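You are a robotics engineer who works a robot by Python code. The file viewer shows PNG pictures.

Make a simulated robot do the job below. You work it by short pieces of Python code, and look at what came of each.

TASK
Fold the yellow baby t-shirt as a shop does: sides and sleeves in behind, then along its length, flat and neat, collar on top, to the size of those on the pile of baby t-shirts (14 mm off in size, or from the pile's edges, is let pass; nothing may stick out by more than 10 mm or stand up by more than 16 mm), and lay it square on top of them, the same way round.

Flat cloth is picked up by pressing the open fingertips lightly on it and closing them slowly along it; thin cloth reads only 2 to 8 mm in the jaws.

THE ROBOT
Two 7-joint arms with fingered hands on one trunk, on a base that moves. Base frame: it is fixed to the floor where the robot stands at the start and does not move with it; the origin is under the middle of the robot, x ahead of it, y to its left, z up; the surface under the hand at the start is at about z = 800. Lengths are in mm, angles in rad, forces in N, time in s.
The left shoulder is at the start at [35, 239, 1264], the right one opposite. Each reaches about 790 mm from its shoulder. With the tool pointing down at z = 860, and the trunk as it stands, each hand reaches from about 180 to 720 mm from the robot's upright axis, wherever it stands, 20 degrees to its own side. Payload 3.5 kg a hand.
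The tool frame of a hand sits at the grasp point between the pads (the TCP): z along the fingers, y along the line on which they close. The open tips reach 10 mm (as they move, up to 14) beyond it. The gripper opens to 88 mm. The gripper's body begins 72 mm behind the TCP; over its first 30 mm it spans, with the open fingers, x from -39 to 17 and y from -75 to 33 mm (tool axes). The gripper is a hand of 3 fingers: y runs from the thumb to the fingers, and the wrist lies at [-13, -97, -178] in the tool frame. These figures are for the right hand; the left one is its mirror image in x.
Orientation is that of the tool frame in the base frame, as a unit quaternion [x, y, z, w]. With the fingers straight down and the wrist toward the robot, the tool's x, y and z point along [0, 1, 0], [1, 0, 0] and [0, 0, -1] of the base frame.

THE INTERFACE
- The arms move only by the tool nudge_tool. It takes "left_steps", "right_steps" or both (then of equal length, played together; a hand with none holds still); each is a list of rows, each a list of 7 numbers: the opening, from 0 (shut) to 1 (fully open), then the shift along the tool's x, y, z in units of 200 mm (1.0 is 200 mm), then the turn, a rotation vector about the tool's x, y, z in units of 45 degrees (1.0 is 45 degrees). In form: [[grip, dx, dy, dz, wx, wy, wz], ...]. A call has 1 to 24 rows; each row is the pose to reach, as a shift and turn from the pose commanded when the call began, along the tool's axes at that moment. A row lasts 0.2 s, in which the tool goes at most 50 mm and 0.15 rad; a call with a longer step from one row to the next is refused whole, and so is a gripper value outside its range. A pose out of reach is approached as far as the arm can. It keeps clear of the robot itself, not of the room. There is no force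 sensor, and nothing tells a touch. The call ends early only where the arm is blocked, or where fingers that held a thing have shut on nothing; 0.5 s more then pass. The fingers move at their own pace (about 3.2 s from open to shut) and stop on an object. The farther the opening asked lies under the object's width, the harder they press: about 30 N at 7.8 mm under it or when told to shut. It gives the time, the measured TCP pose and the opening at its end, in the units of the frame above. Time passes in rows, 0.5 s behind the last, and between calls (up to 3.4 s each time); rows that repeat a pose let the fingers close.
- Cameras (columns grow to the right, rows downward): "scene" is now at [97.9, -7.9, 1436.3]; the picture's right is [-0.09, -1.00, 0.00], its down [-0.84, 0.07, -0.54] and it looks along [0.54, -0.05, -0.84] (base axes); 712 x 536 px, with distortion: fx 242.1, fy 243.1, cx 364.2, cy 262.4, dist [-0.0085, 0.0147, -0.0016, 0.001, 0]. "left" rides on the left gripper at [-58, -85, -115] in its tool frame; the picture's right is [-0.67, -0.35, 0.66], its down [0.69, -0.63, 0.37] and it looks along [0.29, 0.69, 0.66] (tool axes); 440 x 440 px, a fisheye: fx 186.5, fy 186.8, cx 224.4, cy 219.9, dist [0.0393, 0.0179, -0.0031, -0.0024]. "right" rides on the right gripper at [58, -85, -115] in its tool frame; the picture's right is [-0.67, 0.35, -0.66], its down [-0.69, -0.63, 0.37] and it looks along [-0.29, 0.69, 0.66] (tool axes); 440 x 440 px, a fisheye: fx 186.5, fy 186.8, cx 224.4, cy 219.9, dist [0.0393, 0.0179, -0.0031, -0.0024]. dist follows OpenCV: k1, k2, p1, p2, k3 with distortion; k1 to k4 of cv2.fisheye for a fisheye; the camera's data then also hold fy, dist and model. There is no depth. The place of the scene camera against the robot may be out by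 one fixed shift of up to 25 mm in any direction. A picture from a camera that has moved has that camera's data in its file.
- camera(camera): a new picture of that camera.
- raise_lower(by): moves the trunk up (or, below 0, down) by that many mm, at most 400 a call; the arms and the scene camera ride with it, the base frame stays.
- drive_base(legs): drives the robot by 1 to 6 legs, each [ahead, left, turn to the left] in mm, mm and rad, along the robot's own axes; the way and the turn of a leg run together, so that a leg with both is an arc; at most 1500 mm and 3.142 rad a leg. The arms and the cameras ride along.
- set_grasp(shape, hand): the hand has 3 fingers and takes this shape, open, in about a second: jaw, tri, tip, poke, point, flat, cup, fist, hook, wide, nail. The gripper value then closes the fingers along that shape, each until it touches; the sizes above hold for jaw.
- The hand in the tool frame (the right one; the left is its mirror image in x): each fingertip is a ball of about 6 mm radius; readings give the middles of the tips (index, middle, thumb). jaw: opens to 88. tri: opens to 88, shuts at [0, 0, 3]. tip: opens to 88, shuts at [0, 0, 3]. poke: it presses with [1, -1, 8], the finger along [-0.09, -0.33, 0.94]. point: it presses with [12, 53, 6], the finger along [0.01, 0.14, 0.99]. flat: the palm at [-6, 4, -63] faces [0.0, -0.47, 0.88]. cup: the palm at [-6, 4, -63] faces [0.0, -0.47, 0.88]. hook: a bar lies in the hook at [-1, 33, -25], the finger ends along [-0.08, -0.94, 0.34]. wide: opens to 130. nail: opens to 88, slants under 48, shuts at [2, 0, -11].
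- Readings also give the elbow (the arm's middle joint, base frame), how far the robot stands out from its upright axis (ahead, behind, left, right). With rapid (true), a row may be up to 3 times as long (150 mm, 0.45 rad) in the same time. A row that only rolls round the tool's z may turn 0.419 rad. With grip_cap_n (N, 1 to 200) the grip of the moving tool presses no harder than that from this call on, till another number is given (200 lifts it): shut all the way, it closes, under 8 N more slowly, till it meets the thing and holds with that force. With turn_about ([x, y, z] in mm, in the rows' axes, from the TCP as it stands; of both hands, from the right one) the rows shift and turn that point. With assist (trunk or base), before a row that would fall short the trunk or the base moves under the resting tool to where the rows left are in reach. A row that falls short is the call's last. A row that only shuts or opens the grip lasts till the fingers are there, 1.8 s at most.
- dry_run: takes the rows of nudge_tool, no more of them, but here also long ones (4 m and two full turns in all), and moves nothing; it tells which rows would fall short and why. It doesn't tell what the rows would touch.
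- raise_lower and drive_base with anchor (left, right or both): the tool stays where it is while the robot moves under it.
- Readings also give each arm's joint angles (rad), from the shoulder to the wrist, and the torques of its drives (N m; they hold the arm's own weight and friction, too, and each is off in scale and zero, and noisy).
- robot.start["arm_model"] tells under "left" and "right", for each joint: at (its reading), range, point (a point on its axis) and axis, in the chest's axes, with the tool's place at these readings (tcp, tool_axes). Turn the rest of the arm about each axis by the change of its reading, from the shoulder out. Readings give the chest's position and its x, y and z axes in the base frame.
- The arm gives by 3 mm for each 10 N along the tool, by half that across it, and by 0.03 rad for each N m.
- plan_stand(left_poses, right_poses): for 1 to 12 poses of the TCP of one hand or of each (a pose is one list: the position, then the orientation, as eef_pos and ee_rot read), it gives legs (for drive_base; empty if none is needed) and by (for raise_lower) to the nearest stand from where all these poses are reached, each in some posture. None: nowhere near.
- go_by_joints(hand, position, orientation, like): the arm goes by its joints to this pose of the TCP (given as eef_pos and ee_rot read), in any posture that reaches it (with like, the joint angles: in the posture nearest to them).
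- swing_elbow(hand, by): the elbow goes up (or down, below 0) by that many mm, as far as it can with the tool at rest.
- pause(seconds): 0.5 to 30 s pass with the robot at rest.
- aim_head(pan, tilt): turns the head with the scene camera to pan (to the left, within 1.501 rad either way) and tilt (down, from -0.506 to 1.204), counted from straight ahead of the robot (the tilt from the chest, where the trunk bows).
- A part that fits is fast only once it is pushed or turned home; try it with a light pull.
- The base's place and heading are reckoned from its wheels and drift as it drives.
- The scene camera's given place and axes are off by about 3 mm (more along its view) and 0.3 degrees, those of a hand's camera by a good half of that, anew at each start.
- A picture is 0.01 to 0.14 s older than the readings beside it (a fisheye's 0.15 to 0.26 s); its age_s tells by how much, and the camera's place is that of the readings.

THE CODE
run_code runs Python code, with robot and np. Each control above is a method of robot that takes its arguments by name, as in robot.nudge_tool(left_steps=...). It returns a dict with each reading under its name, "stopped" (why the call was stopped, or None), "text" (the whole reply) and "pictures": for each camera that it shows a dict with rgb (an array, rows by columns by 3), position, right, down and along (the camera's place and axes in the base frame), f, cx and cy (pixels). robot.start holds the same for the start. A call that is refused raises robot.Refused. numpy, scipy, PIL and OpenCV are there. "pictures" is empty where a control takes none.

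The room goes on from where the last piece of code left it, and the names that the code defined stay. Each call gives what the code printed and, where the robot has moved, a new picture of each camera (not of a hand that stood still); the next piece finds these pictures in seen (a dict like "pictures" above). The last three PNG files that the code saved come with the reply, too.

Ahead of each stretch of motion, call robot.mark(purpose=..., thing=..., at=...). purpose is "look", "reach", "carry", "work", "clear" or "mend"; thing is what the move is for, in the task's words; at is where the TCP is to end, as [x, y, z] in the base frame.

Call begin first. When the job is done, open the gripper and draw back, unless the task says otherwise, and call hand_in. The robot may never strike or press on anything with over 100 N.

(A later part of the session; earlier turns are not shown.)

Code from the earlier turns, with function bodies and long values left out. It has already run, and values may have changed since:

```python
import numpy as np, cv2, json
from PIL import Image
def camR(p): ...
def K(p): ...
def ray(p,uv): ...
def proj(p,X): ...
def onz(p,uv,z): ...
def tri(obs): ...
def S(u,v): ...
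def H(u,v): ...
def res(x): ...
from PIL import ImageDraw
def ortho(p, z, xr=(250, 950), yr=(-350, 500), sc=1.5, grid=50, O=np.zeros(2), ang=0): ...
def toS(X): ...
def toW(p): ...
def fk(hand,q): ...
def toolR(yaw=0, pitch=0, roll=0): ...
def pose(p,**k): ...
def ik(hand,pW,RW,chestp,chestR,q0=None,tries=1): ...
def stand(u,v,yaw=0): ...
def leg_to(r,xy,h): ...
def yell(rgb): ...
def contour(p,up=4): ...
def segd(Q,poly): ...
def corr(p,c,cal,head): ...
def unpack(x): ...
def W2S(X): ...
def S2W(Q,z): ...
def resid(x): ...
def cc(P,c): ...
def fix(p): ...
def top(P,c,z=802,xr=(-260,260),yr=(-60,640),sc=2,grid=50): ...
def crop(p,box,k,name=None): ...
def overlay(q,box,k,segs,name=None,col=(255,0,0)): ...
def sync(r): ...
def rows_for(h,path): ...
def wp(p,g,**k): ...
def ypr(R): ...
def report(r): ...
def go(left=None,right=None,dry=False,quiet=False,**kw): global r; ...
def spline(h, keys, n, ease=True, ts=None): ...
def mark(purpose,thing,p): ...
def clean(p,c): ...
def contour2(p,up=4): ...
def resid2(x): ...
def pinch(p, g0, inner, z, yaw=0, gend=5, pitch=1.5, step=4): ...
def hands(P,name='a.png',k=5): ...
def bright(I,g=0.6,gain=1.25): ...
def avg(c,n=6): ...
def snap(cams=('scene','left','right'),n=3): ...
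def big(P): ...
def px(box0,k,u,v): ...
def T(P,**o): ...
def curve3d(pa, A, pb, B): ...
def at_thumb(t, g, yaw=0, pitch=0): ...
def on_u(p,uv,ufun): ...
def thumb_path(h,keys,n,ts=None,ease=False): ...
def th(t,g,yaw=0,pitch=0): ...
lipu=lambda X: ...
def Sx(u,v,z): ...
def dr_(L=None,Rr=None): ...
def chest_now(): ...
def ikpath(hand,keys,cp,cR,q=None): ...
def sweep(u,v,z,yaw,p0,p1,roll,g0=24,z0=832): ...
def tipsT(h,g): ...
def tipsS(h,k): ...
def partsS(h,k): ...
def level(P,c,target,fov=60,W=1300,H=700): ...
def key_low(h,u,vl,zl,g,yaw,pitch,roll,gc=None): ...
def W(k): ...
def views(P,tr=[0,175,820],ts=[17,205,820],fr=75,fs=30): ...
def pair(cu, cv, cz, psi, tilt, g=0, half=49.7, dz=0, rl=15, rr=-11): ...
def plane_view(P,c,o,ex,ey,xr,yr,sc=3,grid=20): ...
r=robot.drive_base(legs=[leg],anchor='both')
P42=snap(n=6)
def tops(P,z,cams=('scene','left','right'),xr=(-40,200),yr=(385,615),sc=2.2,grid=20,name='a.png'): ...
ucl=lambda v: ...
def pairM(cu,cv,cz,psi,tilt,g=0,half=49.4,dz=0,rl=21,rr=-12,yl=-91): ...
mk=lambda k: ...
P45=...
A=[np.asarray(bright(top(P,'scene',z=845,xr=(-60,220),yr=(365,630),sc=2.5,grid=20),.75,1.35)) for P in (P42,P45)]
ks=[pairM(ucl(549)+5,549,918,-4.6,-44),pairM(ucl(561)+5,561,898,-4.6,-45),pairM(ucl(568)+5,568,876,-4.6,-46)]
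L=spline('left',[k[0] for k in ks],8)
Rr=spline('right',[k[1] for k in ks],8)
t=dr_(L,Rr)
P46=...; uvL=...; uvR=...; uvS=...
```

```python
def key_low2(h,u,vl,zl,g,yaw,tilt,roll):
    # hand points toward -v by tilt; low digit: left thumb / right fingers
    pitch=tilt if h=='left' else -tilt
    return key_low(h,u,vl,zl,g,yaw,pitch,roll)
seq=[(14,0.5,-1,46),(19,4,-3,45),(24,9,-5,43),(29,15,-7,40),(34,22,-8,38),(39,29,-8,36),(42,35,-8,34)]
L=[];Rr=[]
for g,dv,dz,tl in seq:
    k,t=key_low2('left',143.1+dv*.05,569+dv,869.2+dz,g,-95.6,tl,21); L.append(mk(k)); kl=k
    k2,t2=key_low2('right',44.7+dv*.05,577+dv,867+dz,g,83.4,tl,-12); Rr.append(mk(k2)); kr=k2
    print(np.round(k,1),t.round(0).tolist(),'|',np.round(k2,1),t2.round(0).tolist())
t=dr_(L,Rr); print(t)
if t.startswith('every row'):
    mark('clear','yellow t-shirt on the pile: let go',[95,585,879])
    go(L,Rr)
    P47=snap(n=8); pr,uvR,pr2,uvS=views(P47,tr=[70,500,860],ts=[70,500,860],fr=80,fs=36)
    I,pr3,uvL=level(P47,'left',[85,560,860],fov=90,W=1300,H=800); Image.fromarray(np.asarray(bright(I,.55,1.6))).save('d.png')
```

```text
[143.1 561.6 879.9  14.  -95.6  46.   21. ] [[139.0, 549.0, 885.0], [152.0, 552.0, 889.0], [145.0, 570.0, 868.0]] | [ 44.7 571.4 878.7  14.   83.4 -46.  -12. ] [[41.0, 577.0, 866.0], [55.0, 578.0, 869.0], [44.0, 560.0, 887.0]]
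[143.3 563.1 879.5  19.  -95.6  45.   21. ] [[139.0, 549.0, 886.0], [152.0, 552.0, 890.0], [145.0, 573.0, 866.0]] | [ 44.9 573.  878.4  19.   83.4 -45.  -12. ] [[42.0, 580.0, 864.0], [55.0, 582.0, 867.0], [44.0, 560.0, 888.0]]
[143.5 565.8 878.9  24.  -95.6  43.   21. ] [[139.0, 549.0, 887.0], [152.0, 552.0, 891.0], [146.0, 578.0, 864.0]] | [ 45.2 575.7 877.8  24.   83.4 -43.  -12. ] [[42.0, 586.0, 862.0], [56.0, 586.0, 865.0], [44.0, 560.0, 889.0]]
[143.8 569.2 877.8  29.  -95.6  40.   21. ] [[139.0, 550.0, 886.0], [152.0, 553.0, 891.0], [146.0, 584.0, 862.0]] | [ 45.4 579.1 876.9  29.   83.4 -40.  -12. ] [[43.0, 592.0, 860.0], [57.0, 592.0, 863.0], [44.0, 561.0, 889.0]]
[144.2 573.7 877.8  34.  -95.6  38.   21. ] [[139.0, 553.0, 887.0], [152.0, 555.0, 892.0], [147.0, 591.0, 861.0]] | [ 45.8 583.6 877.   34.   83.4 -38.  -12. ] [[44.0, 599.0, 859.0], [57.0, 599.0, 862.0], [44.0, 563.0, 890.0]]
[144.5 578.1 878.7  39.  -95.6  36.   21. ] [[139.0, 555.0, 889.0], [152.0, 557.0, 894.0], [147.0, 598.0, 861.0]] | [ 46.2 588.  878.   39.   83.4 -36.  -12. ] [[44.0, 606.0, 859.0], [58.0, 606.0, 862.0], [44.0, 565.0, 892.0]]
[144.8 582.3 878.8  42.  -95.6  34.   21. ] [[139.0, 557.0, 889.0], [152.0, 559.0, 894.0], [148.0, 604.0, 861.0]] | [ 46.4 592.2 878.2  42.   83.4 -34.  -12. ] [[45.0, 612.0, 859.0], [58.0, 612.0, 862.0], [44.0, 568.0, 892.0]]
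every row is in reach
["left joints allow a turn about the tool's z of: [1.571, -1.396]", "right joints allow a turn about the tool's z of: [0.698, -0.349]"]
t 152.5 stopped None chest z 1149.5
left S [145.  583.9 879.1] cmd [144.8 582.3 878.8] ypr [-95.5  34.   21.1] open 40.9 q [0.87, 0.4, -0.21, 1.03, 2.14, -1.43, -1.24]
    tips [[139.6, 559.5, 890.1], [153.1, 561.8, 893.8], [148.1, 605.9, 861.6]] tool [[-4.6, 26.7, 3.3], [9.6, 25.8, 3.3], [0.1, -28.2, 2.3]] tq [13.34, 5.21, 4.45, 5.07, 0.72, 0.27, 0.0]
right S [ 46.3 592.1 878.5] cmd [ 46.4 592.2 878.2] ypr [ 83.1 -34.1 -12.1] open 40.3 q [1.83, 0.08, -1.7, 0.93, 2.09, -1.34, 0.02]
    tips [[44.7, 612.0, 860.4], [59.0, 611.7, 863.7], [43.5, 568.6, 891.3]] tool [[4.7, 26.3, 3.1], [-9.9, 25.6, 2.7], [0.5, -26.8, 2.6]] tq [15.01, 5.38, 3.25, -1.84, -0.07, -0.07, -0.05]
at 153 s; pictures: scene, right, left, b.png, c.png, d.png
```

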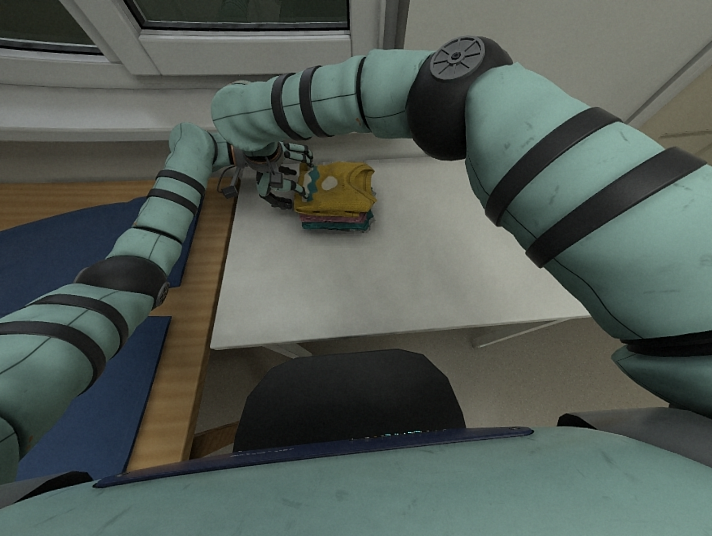

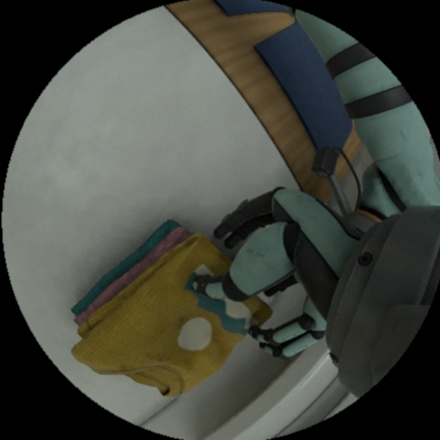

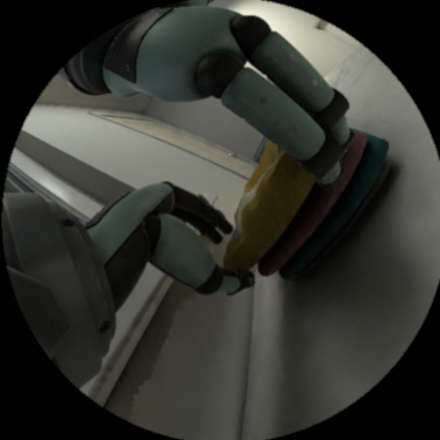

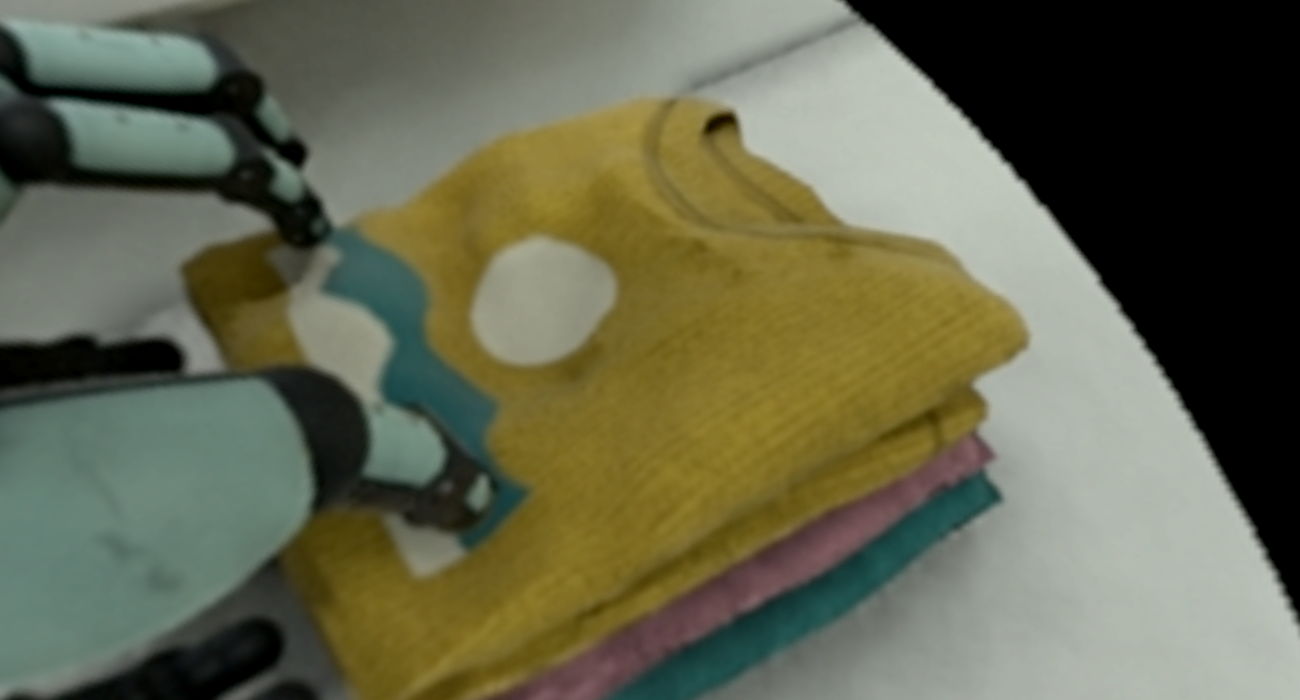

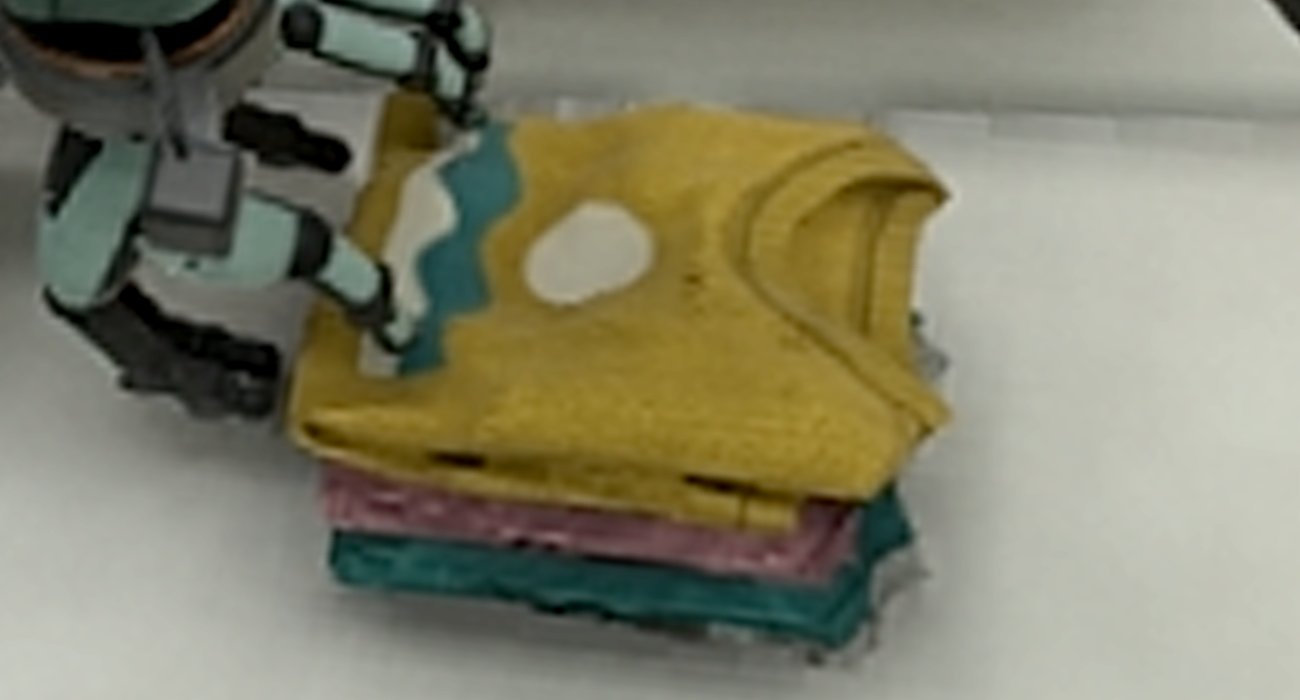

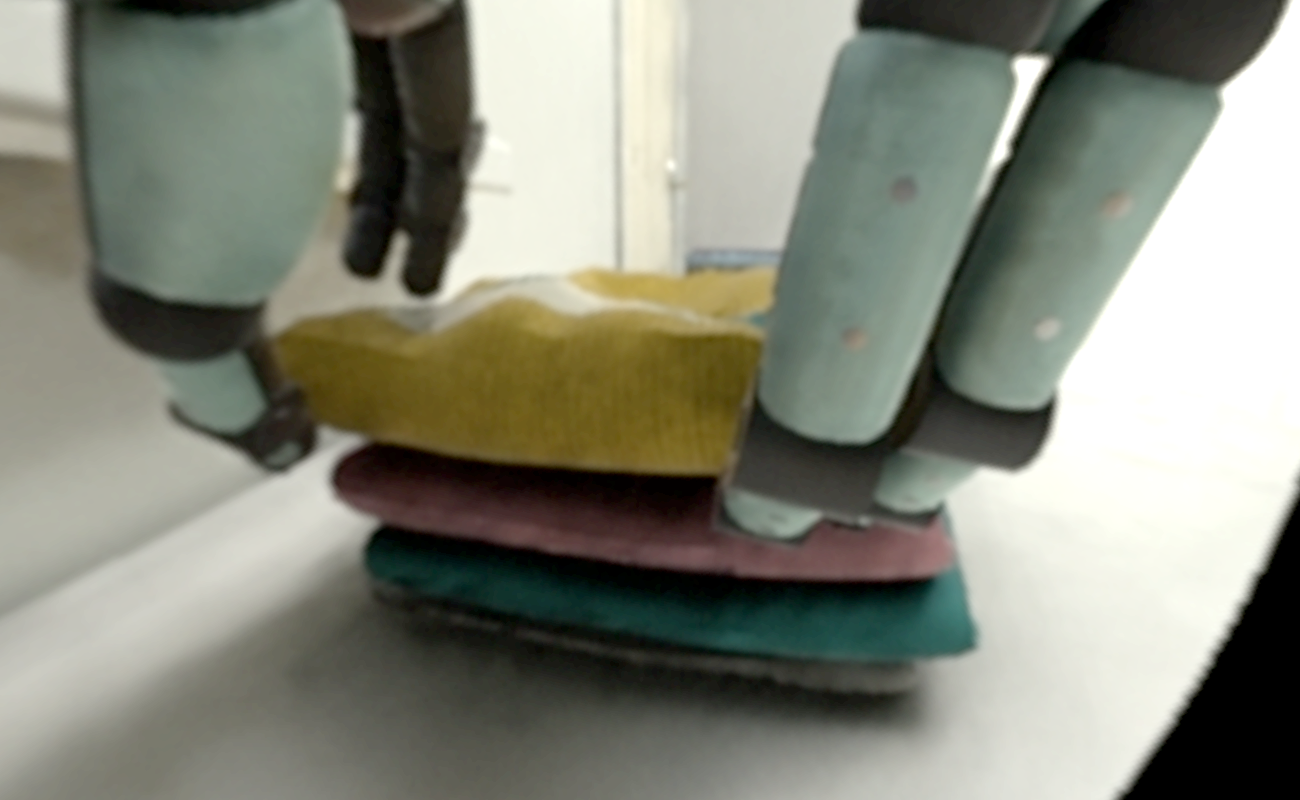

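```python
I,pr4,uvR2=level(P47,'right',[70,540,870],fov=95,W=1300,H=900); Image.fromarray(np.asarray(bright(I,.7,1.5))).save('a.png')
for nme,a,b in (('far tip',(115,735),(195,948)),('near tip',(248,950),(415,952)),('near shoulder',(338,1028),(495,870)),('hem near',(410,988),(525,800)),('teal print near',(492,529),(368,445)),('teal/white near',(549,465),(376,397)),('white near',(577,418),(376,360)),('teal print far',(226,355),(122,510)),('far fold corner',(268,182),(92,392)),('spot top',(236,545),(200,603)),('spot bottom',(366,527),(304,565)),('spot right',(290,617),(247,654)),('spot left',(315,472),(268,525)),('collar seam far',(100,675),(140,862)),('hump far',(140,500),(105,680)),('pink near shoulder',(456,995),(582,836)),('teal corner',(498,1002),(636,852))):
    print(nme,T(P47,right=uvR[a],scene=uvS[b]))
print('far fold corner L',T(P47,left=uvL[340,272],scene=uvS[92,392]),T(P47,left=uvL[340,272],right=uvR[268,182]))
tops(P47,878,cams=('scene','right'),xr=(-60,220),yr=(365,630),sc=2.5,name='b.png')
I,pr3,uvL=level(P47,'left',[85,560,860],fov=90,W=1300,H=800); I=Image.fromarray(np.asarray(bright(I,.55,1.6))); d=ImageDraw.Draw(I)
for z in range(800,901,10): d.line([pr3([20,590,z]),pr3([165,578,z])],fill=(0,0,255) if z%20 else (255,0,0)); d.text(pr3([170,578,z]),str(z),fill=(255,0,0))
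for u in (20,60,100,140,165): v=590-(u-20)*12/145; d.line([pr3([u,v,800]),pr3([u,v,900])],fill=(0,0,255))
I.save('c.png')
```

```text
far tip (array([132.7, 409.9, 867.5]), [array([0.1, 0.1]), array([0., 0.])])
near tip (array([ 40.4, 414.1, 869.1]), [array([0.2, 0.3]), array([-0. ,  0.2])])
near shoulder (array([  3.6, 438.8, 878.1]), [array([0.2, 0.4]), array([-0.1,  0.2])])
hem near (array([ -0.8, 456.9, 869.7]), [array([0.2, 0.5]), array([-0.1,  0.2])])
teal print near (array([ 39.1, 555.3, 883.6]), [array([-0. , -0.1]), array([ 0., -0.])])
teal/white near (array([ 40.4, 569.7, 877.4]), [array([0.1, 0.5]), array([-0.1,  0.2])])
white near (array([ 40.2, 579.6, 877.9]), [array([-0. , -0.1]), array([ 0., -0.])])
teal print far (array([138.2, 546. , 884.8]), [array([1.7, 0.8]), array([0.3, 0.9])])
far fold corner (array([162.6, 586.6, 875.4]), [array([1.3, 0.2]), array([0.4, 0.6])])
spot top (array([ 93.8, 514.8, 894. ]), [array([2.1, 1.8]), array([0.2, 1.2])])
spot bottom (array([ 89.2, 526.8, 857.2]), [array([0.4, 0.6]), array([-0. ,  0.3])])
spot right (array([ 85.9, 500.6, 878.4]), [array([3.9, 4.9]), array([-0.1,  2.8])])
spot left (array([ 88.8, 537.7, 878.2]), [array([-2.5, -2.3]), array([-0.2, -1.5])])
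collar seam far (array([135. , 437.7, 884.3]), [array([1.5, 1.2]), array([0.2, 1. ])])
hump far (array([149.9, 494. , 884. ]), [array([1.3, 0.7]), array([0.2, 0.8])])
pink near shoulder (array([ -3.9, 446.4, 847.3]), [array([0.4, 1.6]), array([-0.3,  0.7])])
teal corner (array([ -9.3, 441.1, 829.2]), [array([0.4, 1.8]), array([-0.4,  0.8])])
far fold corner L (array([162.8, 587.3, 877.4]), [array([ 0.4, -0.1]), array([-0.1, -0.1])]) (array([162.5, 586.3, 876. ]), [array([ 2.2, -0.5]), array([1.5, 0.6])])
at 153 s; pictures: a.png, b.png, c.png
```

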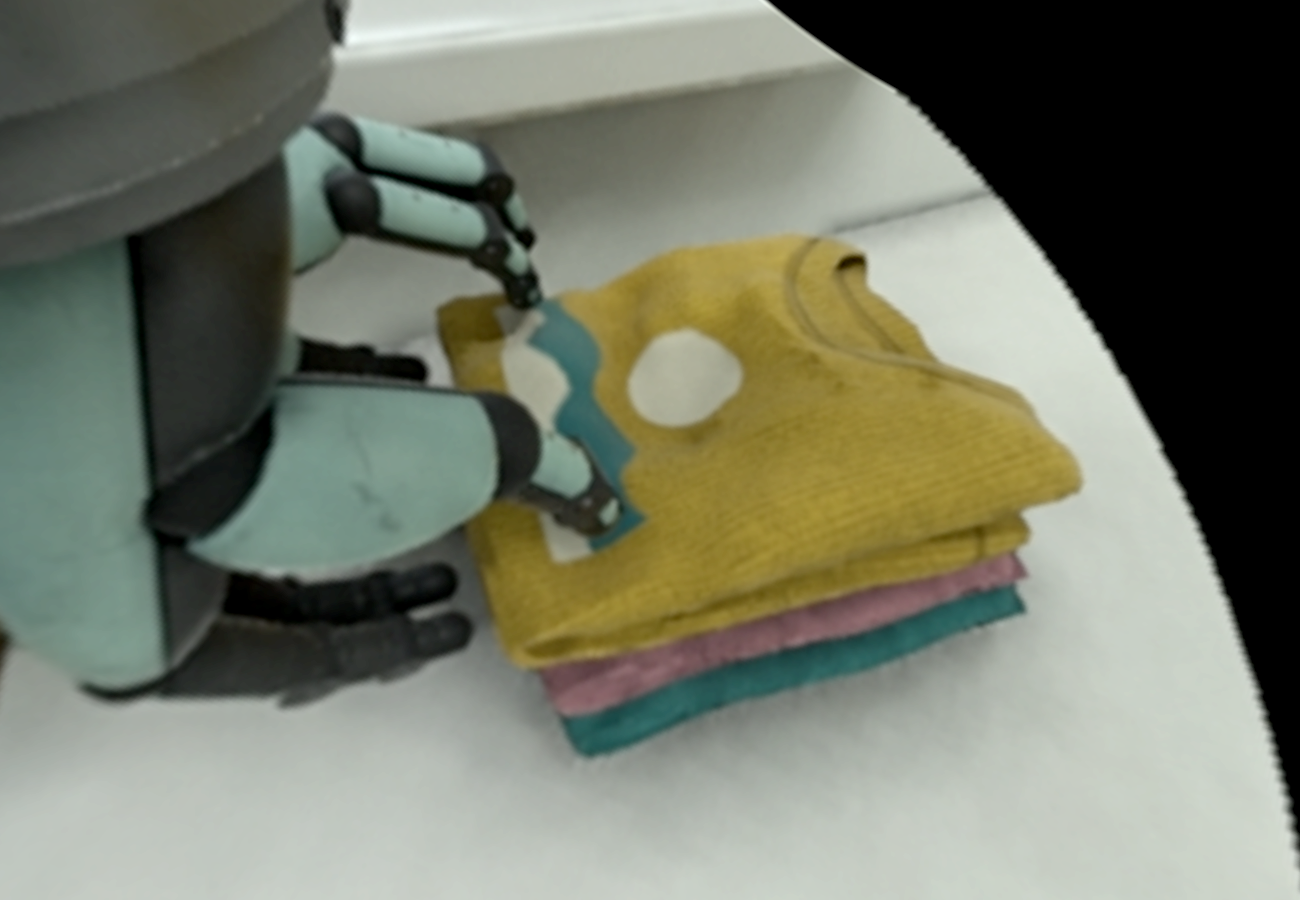

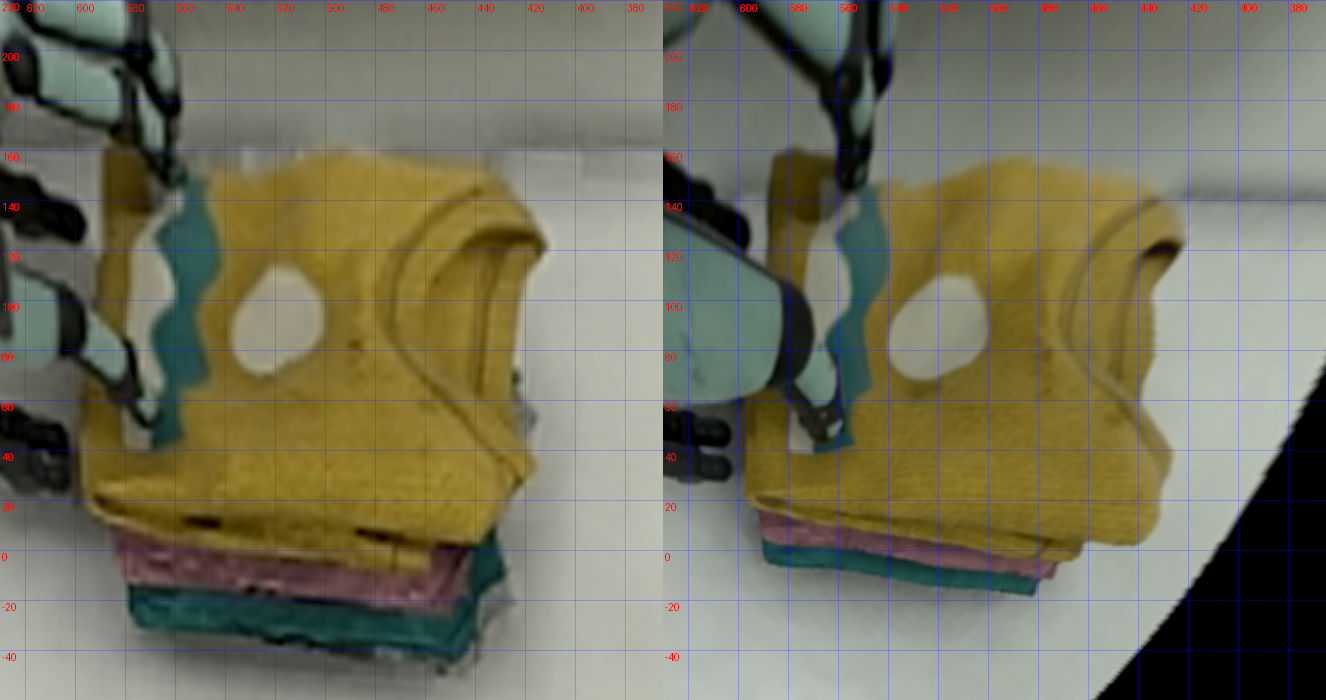

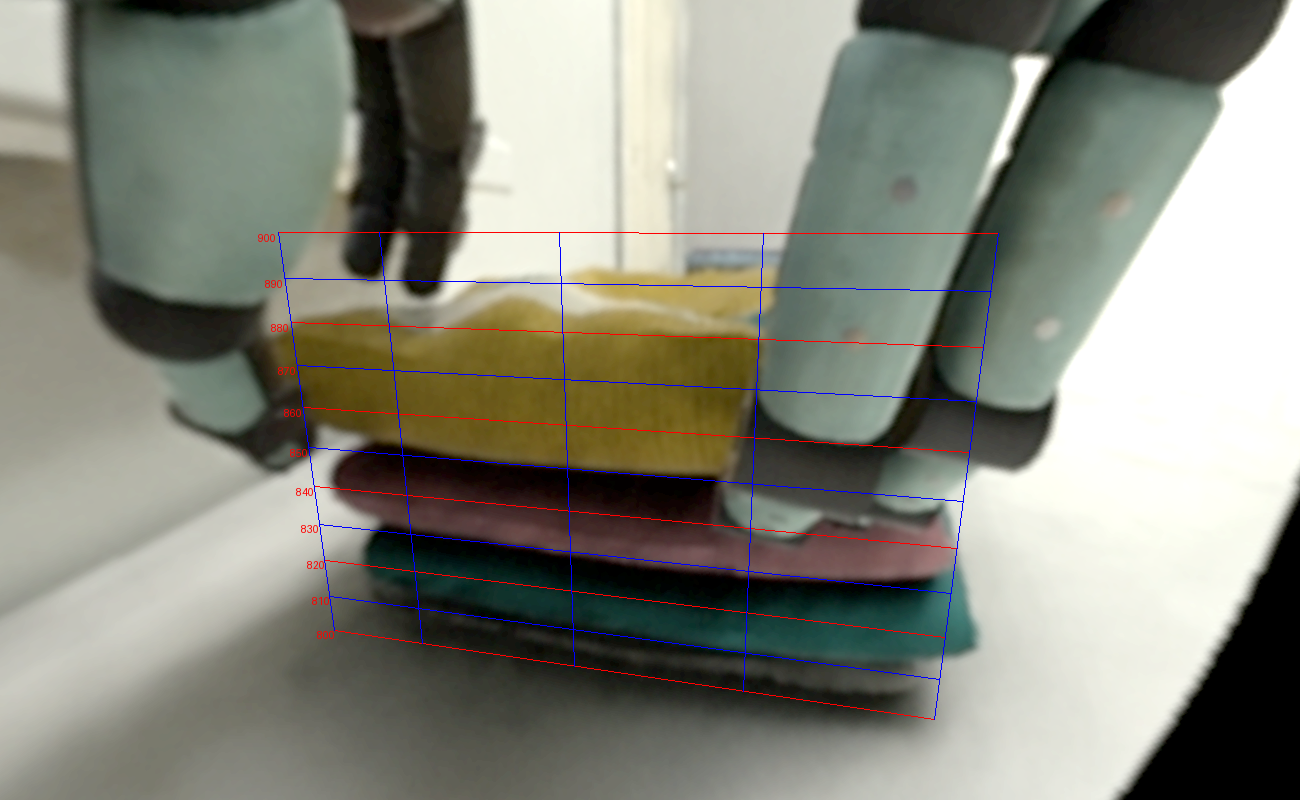

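```python
# (opening, low v, low z, tilt)
sL=[(41,602,859.5,39),(39,597,858,44),(36,592,857.7,47),(32,588.5,858,47),(27.5,587,858.3,46.5),(23,586.5,859,46),(18.5,586,860.5,45.5),(14.5,585.5,862,45),(12,585,863.5,44.5),(9,584.5,865,44),(7,584,866.5,44),(7,584,867,44),(7,584,867,44),(7,584,867,44)]
sR=[(43,608,856.5,37),(43,604,854,40),(41,600,853.2,42),(37,597,853.2,42.5),(32,596,853.5,42),(27,595.5,854.5,41.5),(22,595,856,41),(17,594.5,858,40.5),(12.5,594,860.5,40),(9,593.5,862.5,40),(7,593,864,40),(7,593,864.5,40),(7,593,864.5,40),(7,593,864.5,40)]
L=[];Rr=[]
for i,(a,b) in enumerate(zip(sL,sR)):
    k,t=key_low2('left',max(141,144-i),a[1],a[2],a[0],-95.6,a[3],21); k2,t2=key_low2('right',max(43.5,46-i),b[1],b[2],b[0],84.5,b[3],-13)
    if i>=9: k[3]=0; k2[3]=0
    L.append(mk(k)); Rr.append(mk(k2)); kl,kr=k,k2
    print(np.round(k[:4],1),t.round(0).tolist(),'|',np.round(k2[:4],1),t2.round(0).tolist())
print(dr_(L,Rr))
```

```text
[144.  582.3 878.6  41. ] [[139.0, 559.0, 891.0], [152.0, 561.0, 895.0], [147.0, 602.0, 860.0]] | [ 46.  588.6 877.   43. ] [[44.0, 607.0, 856.0], [57.0, 609.0, 860.0], [44.0, 564.0, 892.0]]
[143.  579.7 878.1  39. ] [[138.0, 558.0, 891.0], [151.0, 561.0, 896.0], [146.0, 597.0, 858.0]] | [ 45.  585.6 875.5  43. ] [[43.0, 603.0, 854.0], [56.0, 605.0, 857.0], [43.0, 562.0, 892.0]]
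[142.  576.8 877.6  36. ] [[137.0, 557.0, 891.0], [150.0, 560.0, 895.0], [144.0, 592.0, 858.0]] | [ 44.  583.1 874.6  41. ] [[42.0, 599.0, 853.0], [55.0, 601.0, 856.0], [42.0, 561.0, 891.0]]
[141.  574.7 876.4  32. ] [[136.0, 556.0, 888.0], [149.0, 559.0, 892.0], [143.0, 588.0, 858.0]] | [ 43.5 581.7 873.4  37. ] [[41.0, 596.0, 853.0], [55.0, 598.0, 856.0], [42.0, 561.0, 889.0]]
[141.  574.6 875.   27.5] [[136.0, 557.0, 885.0], [149.0, 560.0, 889.0], [143.0, 587.0, 858.0]] | [ 43.5 582.4 871.9  32. ] [[41.0, 595.0, 854.0], [54.0, 597.0, 856.0], [42.0, 564.0, 885.0]]
[141.  575.5 873.9  23. ] [[136.0, 560.0, 882.0], [149.0, 563.0, 886.0], [143.0, 586.0, 859.0]] | [ 43.5 583.6 871.1  27. ] [[41.0, 595.0, 854.0], [54.0, 596.0, 857.0], [42.0, 567.0, 883.0]]
[141.  576.4 873.7  18.5] [[136.0, 562.0, 880.0], [150.0, 565.0, 884.0], [143.0, 586.0, 860.0]] | [ 43.5 584.8 870.9  22. ] [[40.0, 594.0, 856.0], [54.0, 596.0, 859.0], [43.0, 570.0, 881.0]]
[141.  577.2 873.7  14.5] [[137.0, 564.0, 879.0], [150.0, 567.0, 883.0], [143.0, 586.0, 862.0]] | [ 43.5 586.1 871.2  17. ] [[40.0, 594.0, 858.0], [54.0, 595.0, 861.0], [43.0, 573.0, 879.0]]
[141.  577.5 874.3  12. ] [[137.0, 566.0, 878.0], [150.0, 568.0, 883.0], [143.0, 585.0, 864.0]] | [ 43.5 587.2 872.2  12.5] [[40.0, 593.0, 860.0], [54.0, 595.0, 864.0], [43.0, 576.0, 879.0]]
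[141.  578.  874.7   0. ] [[137.0, 567.0, 878.0], [150.0, 570.0, 882.0], [143.0, 584.0, 865.0]] | [ 43.5 588.1 873.1   0. ] [[40.0, 593.0, 862.0], [54.0, 594.0, 866.0], [43.0, 578.0, 879.0]]
[141.  578.2 875.5   0. ] [[137.0, 568.0, 878.0], [150.0, 571.0, 882.0], [142.0, 584.0, 866.0]] | [ 43.5 588.3 873.9   0. ] [[40.0, 592.0, 864.0], [54.0, 594.0, 867.0], [43.0, 579.0, 879.0]]
[141.  578.2 876.    0. ] [[137.0, 568.0, 878.0], [150.0, 571.0, 882.0], [142.0, 584.0, 867.0]] | [ 43.5 588.3 874.4   0. ] [[40.0, 592.0, 864.0], [54.0, 594.0, 868.0], [43.0, 579.0, 879.0]]
[141.  578.2 876.    0. ] [[137.0, 568.0, 878.0], [150.0, 571.0, 882.0], [142.0, 584.0, 867.0]] | [ 43.5 588.3 874.4   0. ] [[40.0, 592.0, 864.0], [54.0, 594.0, 868.0], [43.0, 579.0, 879.0]]
[141.  578.2 876.    0. ] [[137.0, 568.0, 878.0], [150.0, 571.0, 882.0], [142.0, 584.0, 867.0]] | [ 43.5 588.3 874.4   0. ] [[40.0, 592.0, 864.0], [54.0, 594.0, 868.0], [43.0, 579.0, 879.0]]
every row is in reach
at 153 s; pictures: scene
```

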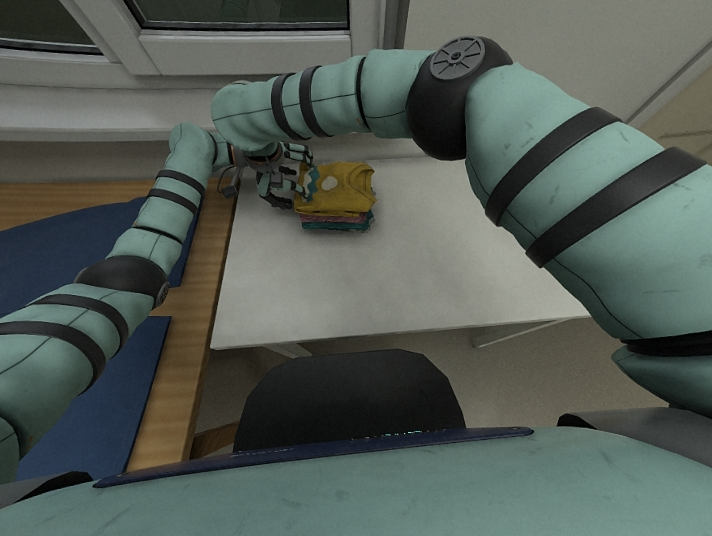

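```python
sL=[(41,601,860,39),(39,595,858.5,44),(36,589,858.3,47),(32,584.5,858.8,47.5),(27.5,582.5,859.3,47),(23,581.5,860,46.5),(18.5,581,861.5,46),(14.5,580.5,863,45.5),(12,580,864.5,45),(9,579.5,866,44.5),(7,579,867,44),(7,579,867.5,44),(7,579,867.5,44),(7,579,867.5,44)]
sR=[(43,607,856.5,37),(43,601.5,854,41),(41,596,853.5,43.5),(37,592.5,854,44),(32,591,854.5,43.5),(27,590.5,855.5,43),(22,590,857,42.5),(17,589.5,859,42),(12.5,589,861.5,41.5),(9,588.5,863.5,41),(7,588,865,41),(7,588,865.5,41),(7,588,865.5,41),(7,588,865.5,41)]
L=[];Rr=[]
for i,(a,b) in enumerate(zip(sL,sR)):
    k,t=key_low2('left',max(140.5,144-i),a[1],a[2],a[0],-95.6,a[3],21); k2,t2=key_low2('right',max(43,46-i),b[1],b[2],b[0],84.5,b[3],-13)
    if i>=9: k[3]=0; k2[3]=0
    L.append(mk(k)); Rr.append(mk(k2)); kl,kr=k,k2
t=dr_(L,Rr); print(t,kl,kr)
if t.startswith('every row'):
    mark('mend','yellow t-shirt: pinch the fold again to bring its length to that of the pile',(np.array(kl[:3])+kr[:3])/2)
    go(L,Rr,grip_cap_n=14)
    P48=snap(n=8); pr,uvR,pr2,uvS=views(P48,tr=[70,510,860],ts=[70,500,860],fr=85,fs=36)
    I,pr3,uvL=level(P48,'left',[85,560,860],fov=90,W=1300,H=800); Image.fromarray(np.asarray(bright(I,.55,1.6))).save('d.png')
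```

```text
every row is in reach [140.5, np.float64(573.183967162169), np.float64(876.4728167838109), 0, -95.6, 44, 21] [43, np.float64(583.4814878855344), np.float64(875.4731456205033), 0, 84.5, -41, -13]
["left joints allow a turn about the tool's z of: [0.698, -0.873]", "right joints allow a turn about the tool's z of: [0.524, -0.175]"]
t 155.8 stopped None chest z 1149.5
left S [140.4 574.7 876.1] cmd [140.5 573.2 876.5] ypr [-95.6  44.1  20.9] open 7.6 q [0.85, 0.34, -0.13, 0.93, 2.27, -1.48, -1.33]
    tips [[136.4, 565.5, 878.1], [150.0, 568.6, 881.6], [140.9, 580.1, 868.0]] tool [[-4.7, 8.3, 3.8], [9.6, 7.6, 3.3], [-0.7, -9.5, 2.0]] tq [13.31, 4.68, 3.8, 5.29, 0.65, 0.28, 0.01]
right S [ 42.7 583.3 875.4] cmd [ 43.  583.5 875.5] ypr [ 84.1 -41.1 -13.3] open 0.0 q [1.83, 0.01, -1.72, 0.86, 2.12, -1.47, 0.02]
    tips [[38.3, 582.2, 870.7], [52.5, 583.4, 871.8], [41.1, 571.0, 882.5]] tool [[5.2, 1.9, 3.5], [-9.0, 3.1, 4.2], [1.0, -14.0, 2.7]] tq [15.33, 4.47, 3.06, -1.68, -0.1, -0.07, -0.01]
at 156 s; pictures: scene, right, left, b.png, c.png, d.png
```

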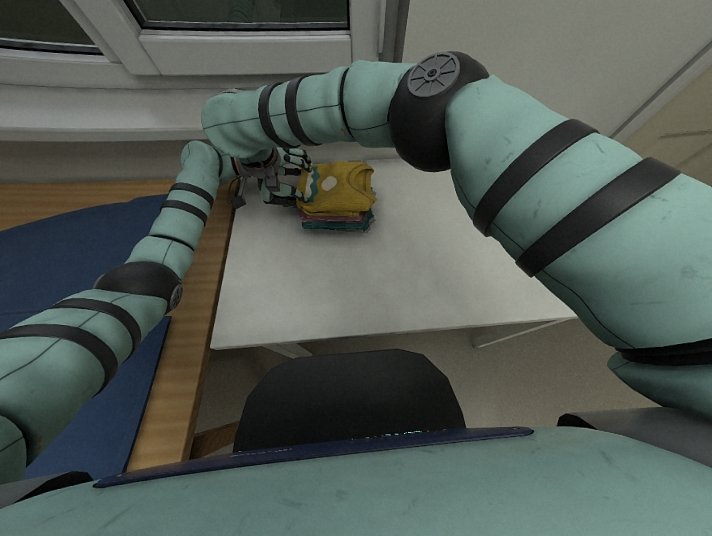

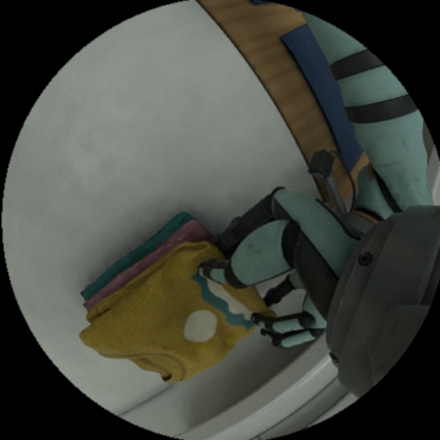

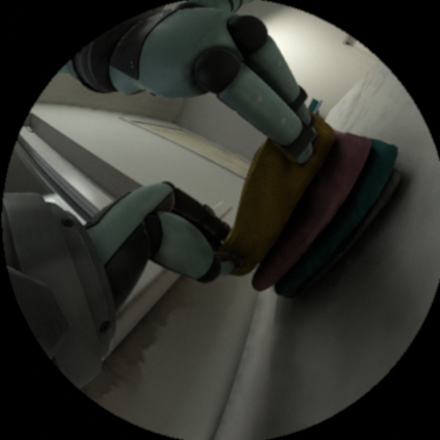

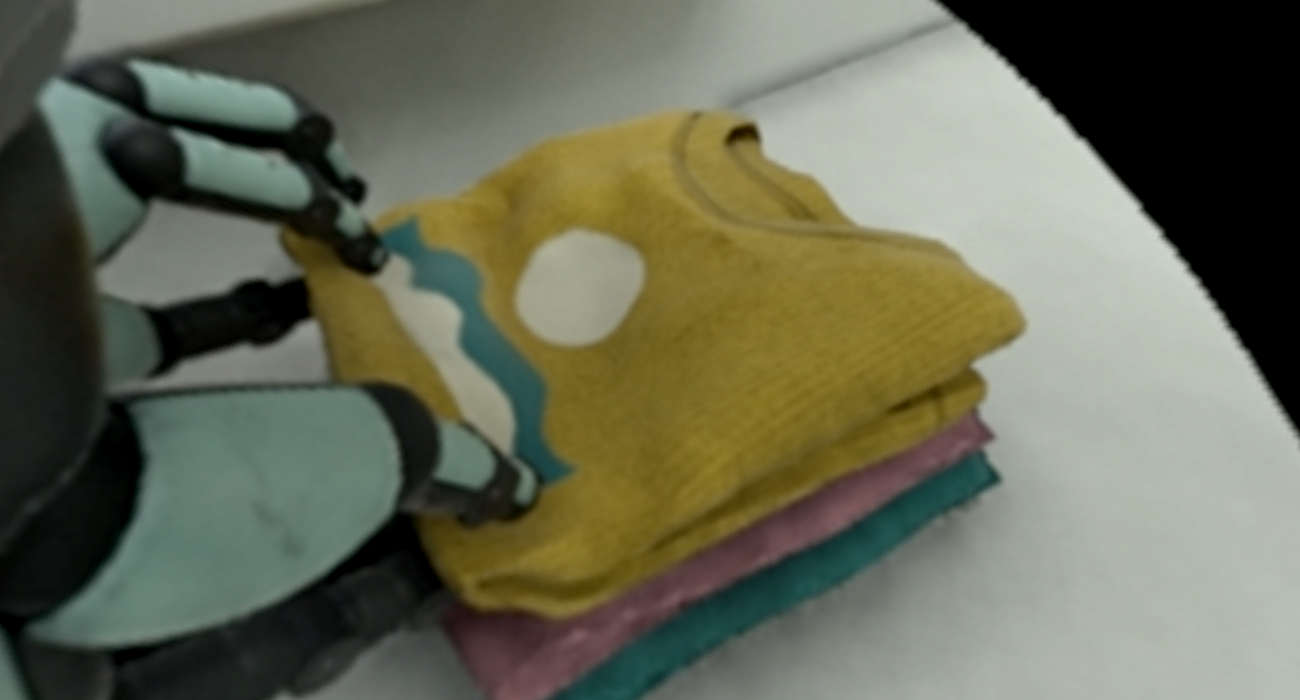

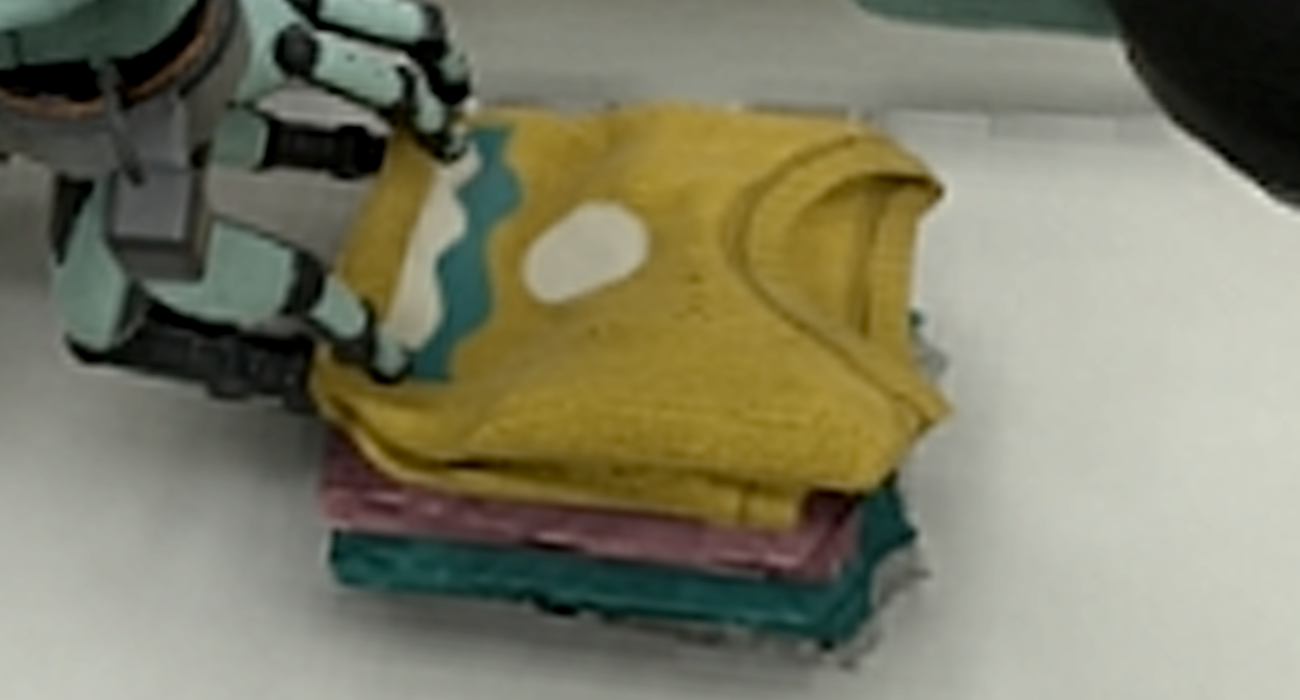

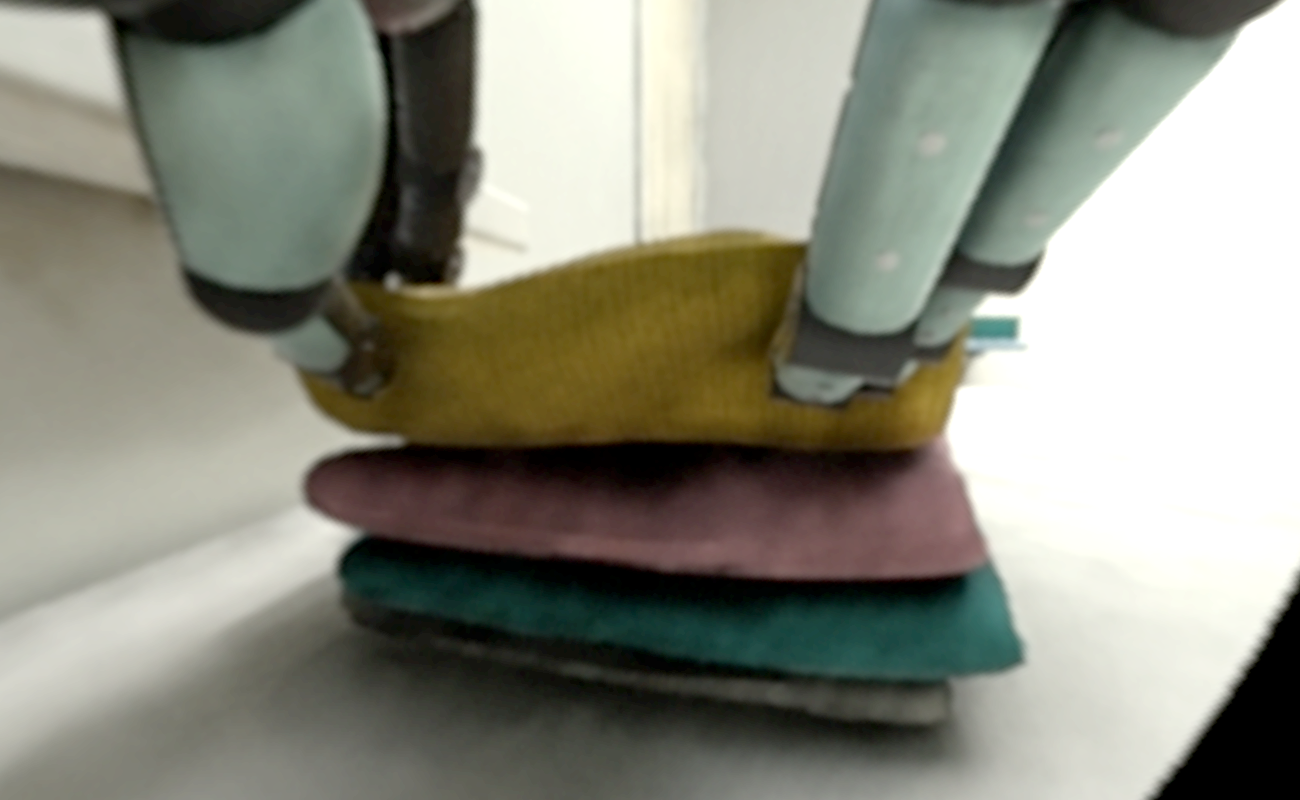

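```python
for nme,a,b in (('far tip',(130,757),(192,944)),('near tip',(246,948),(410,952)),('near shoulder',(325,1025),(490,872)),('hem near',(402,986),(522,804)),('hem near seam',(420,942),(515,746)),('teal print near',(470,578),(378,450)),('teal print far',(217,414),(127,513)),('near fold corner',(590,455),(395,315)),('near kink',(612,570),(470,400)),('pink near shoulder',(438,995),(582,836)),('teal corner',(481,1001),(636,852))):
    print(nme,T(P48,right=uvR[a],scene=uvS[b]))
I,pr4,uvR2=level(P48,'right',[40,570,870],fov=50,W=1300,H=800); Image.fromarray(np.asarray(bright(I,.65,1.6))).save('a.png')
report(r)
```

```text
far tip (array([133.4, 411.1, 867.9]), [array([0.2, 0.2]), array([0. , 0.1])])
near tip (array([ 43.2, 413.8, 868.8]), [array([-0.1, -0.1]), array([ 0. , -0.1])])
near shoulder (array([  4.8, 438.2, 879.1]), [array([0.1, 0.2]), array([-0. ,  0.1])])
hem near (array([ -0.1, 456.2, 868.3]), [array([0.5, 1.8]), array([-0.2,  0.8])])
hem near seam (array([  1.9, 471.5, 869.1]), [array([0.3, 0.9]), array([-0.1,  0.4])])
teal print near (array([ 36.5, 554.4, 880.6]), [array([0.5, 1.4]), array([-0.2,  0.5])])
teal print far (array([141.2, 545.7, 881.4]), [array([0.8, 0.4]), array([0.2, 0.4])])
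near fold corner (array([ 21.7, 588.1, 890.1]), [array([0. , 0.4]), array([-0.1,  0.1])])
near kink (array([ 19.9, 568.5, 860.2]), [array([0. , 1.6]), array([-0.4,  0.5])])
pink near shoulder (array([ -4.1, 446.2, 848.2]), [array([0.3, 1. ]), array([-0.2,  0.5])])
teal corner (array([ -9.8, 441. , 830.1]), [array([0.3, 1.5]), array([-0.3,  0.7])])
t 155.8 stopped None chest z 1149.5
left S [140.4 574.7 876.1] cmd [140.5 573.2 876.5] ypr [-95.6  44.1  20.9] open 7.6 q [0.85, 0.34, -0.13, 0.93, 2.27, -1.48, -1.33]
    tips [[136.4, 565.5, 878.1], [150.0, 568.6, 881.6], [140.9, 580.1, 868.0]] tool [[-4.7, 8.3, 3.8], [9.6, 7.6, 3.3], [-0.7, -9.5, 2.0]] tq [13.31, 4.68, 3.8, 5.29, 0.65, 0.28, 0.01]
right S [ 42.7 583.3 875.4] cmd [ 43.  583.5 875.5] ypr [ 84.1 -41.1 -13.3] open 0.0 q [1.83, 0.01, -1.72, 0.86, 2.12, -1.47, 0.02]
    tips [[38.3, 582.2, 870.7], [52.5, 583.4, 871.8], [41.1, 571.0, 882.5]] tool [[5.2, 1.9, 3.5], [-9.0, 3.1, 4.2], [1.0, -14.0, 2.7]] tq [15.33, 4.47, 3.06, -1.68, -0.1, -0.07, -0.01]
at 156 s; pictures: a.png
```

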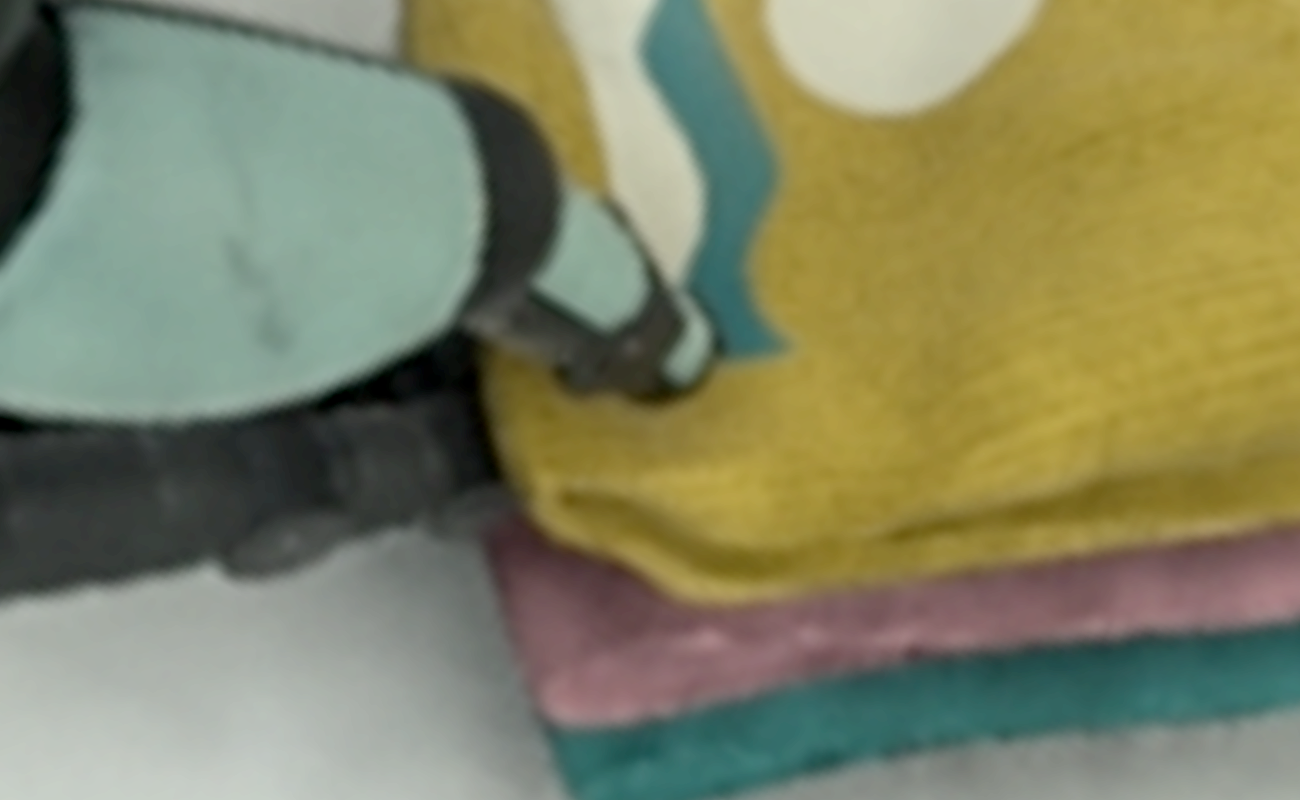

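```python
K0={'left':np.array(kl,float),'right':np.array(kr,float)}
def kk(h,dv,dz,dt=0,du=0,g=0):
    k=K0[h].copy(); k[0]+=0.1*dv+du; k[1]+=dv; k[2]+=dz; k[3]=g; k[5]+=dt if h=='left' else -dt
    return tuple(k)
def both(keys,n,**kw): return [spline(h,[kk(h,*k) for k in keys],n,**kw) for h in ('left','right')]
L,Rr=both([(-5,18,2,-.5),(-27,36,6,-1.5)],7)
t=dr_(L,Rr); print(t)
def look(n=8,tr=[70,500,870],fr=80):
    global pr,uvR,pr2,uvS,pr3,uvL
    P=snap(n=n); pr,uvR,pr2,uvS=views(P,tr=tr,ts=[70,500,860],fr=fr,fs=36)
    I,pr3,uvL=level(P,'left',[85,530,865],fov=85,W=1300,H=800); Image.fromarray(np.asarray(bright(I,.55,1.6))).save('d.png')
    return P
if t.startswith('every row'):
    mark('mend','yellow t-shirt: raise the fold end to even out its halves',[88,551,912])
    go(L,Rr); P49=look()
```

```text
every row is in reach
["left joints allow a turn about the tool's z of: [2.269, -0.873]", "right joints allow a turn about the tool's z of: [0.698, -0.349]"]
t 157.9 stopped None chest z 1149.3
left S [136.6 547.9 912.4] cmd [136.3 546.2 912.5] ypr [-95.6  50.   21. ] open 7.3 q [0.85, 0.32, -0.15, 1.02, 2.32, -1.4, -1.29]
    tips [[132.6, 538.9, 915.4], [146.2, 542.4, 918.5], [136.6, 551.8, 905.2]] tool [[-4.7, 8.3, 3.8], [9.6, 7.6, 3.3], [-0.9, -8.0, 1.4]] tq [12.54, 4.24, 3.82, 5.75, 0.69, 0.26, 0.0]
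right S [ 38.1 555.9 911.4] cmd [ 38.8 556.5 911.5] ypr [ 84.5 -47.2 -13.1] open 0.0 q [1.9, 0.08, -1.73, 0.96, 2.21, -1.61, 0.09]
    tips [[34.2, 553.5, 906.8], [47.8, 555.5, 907.7], [38.1, 543.9, 919.0]] tool [[4.7, 1.5, 4.2], [-9.0, 3.1, 4.2], [-0.3, -13.7, 3.7]] tq [15.94, 4.97, 3.21, -1.99, -0.05, -0.23, 0.01]
at 158 s; pictures: scene, right, left, b.png, c.png, d.png
```

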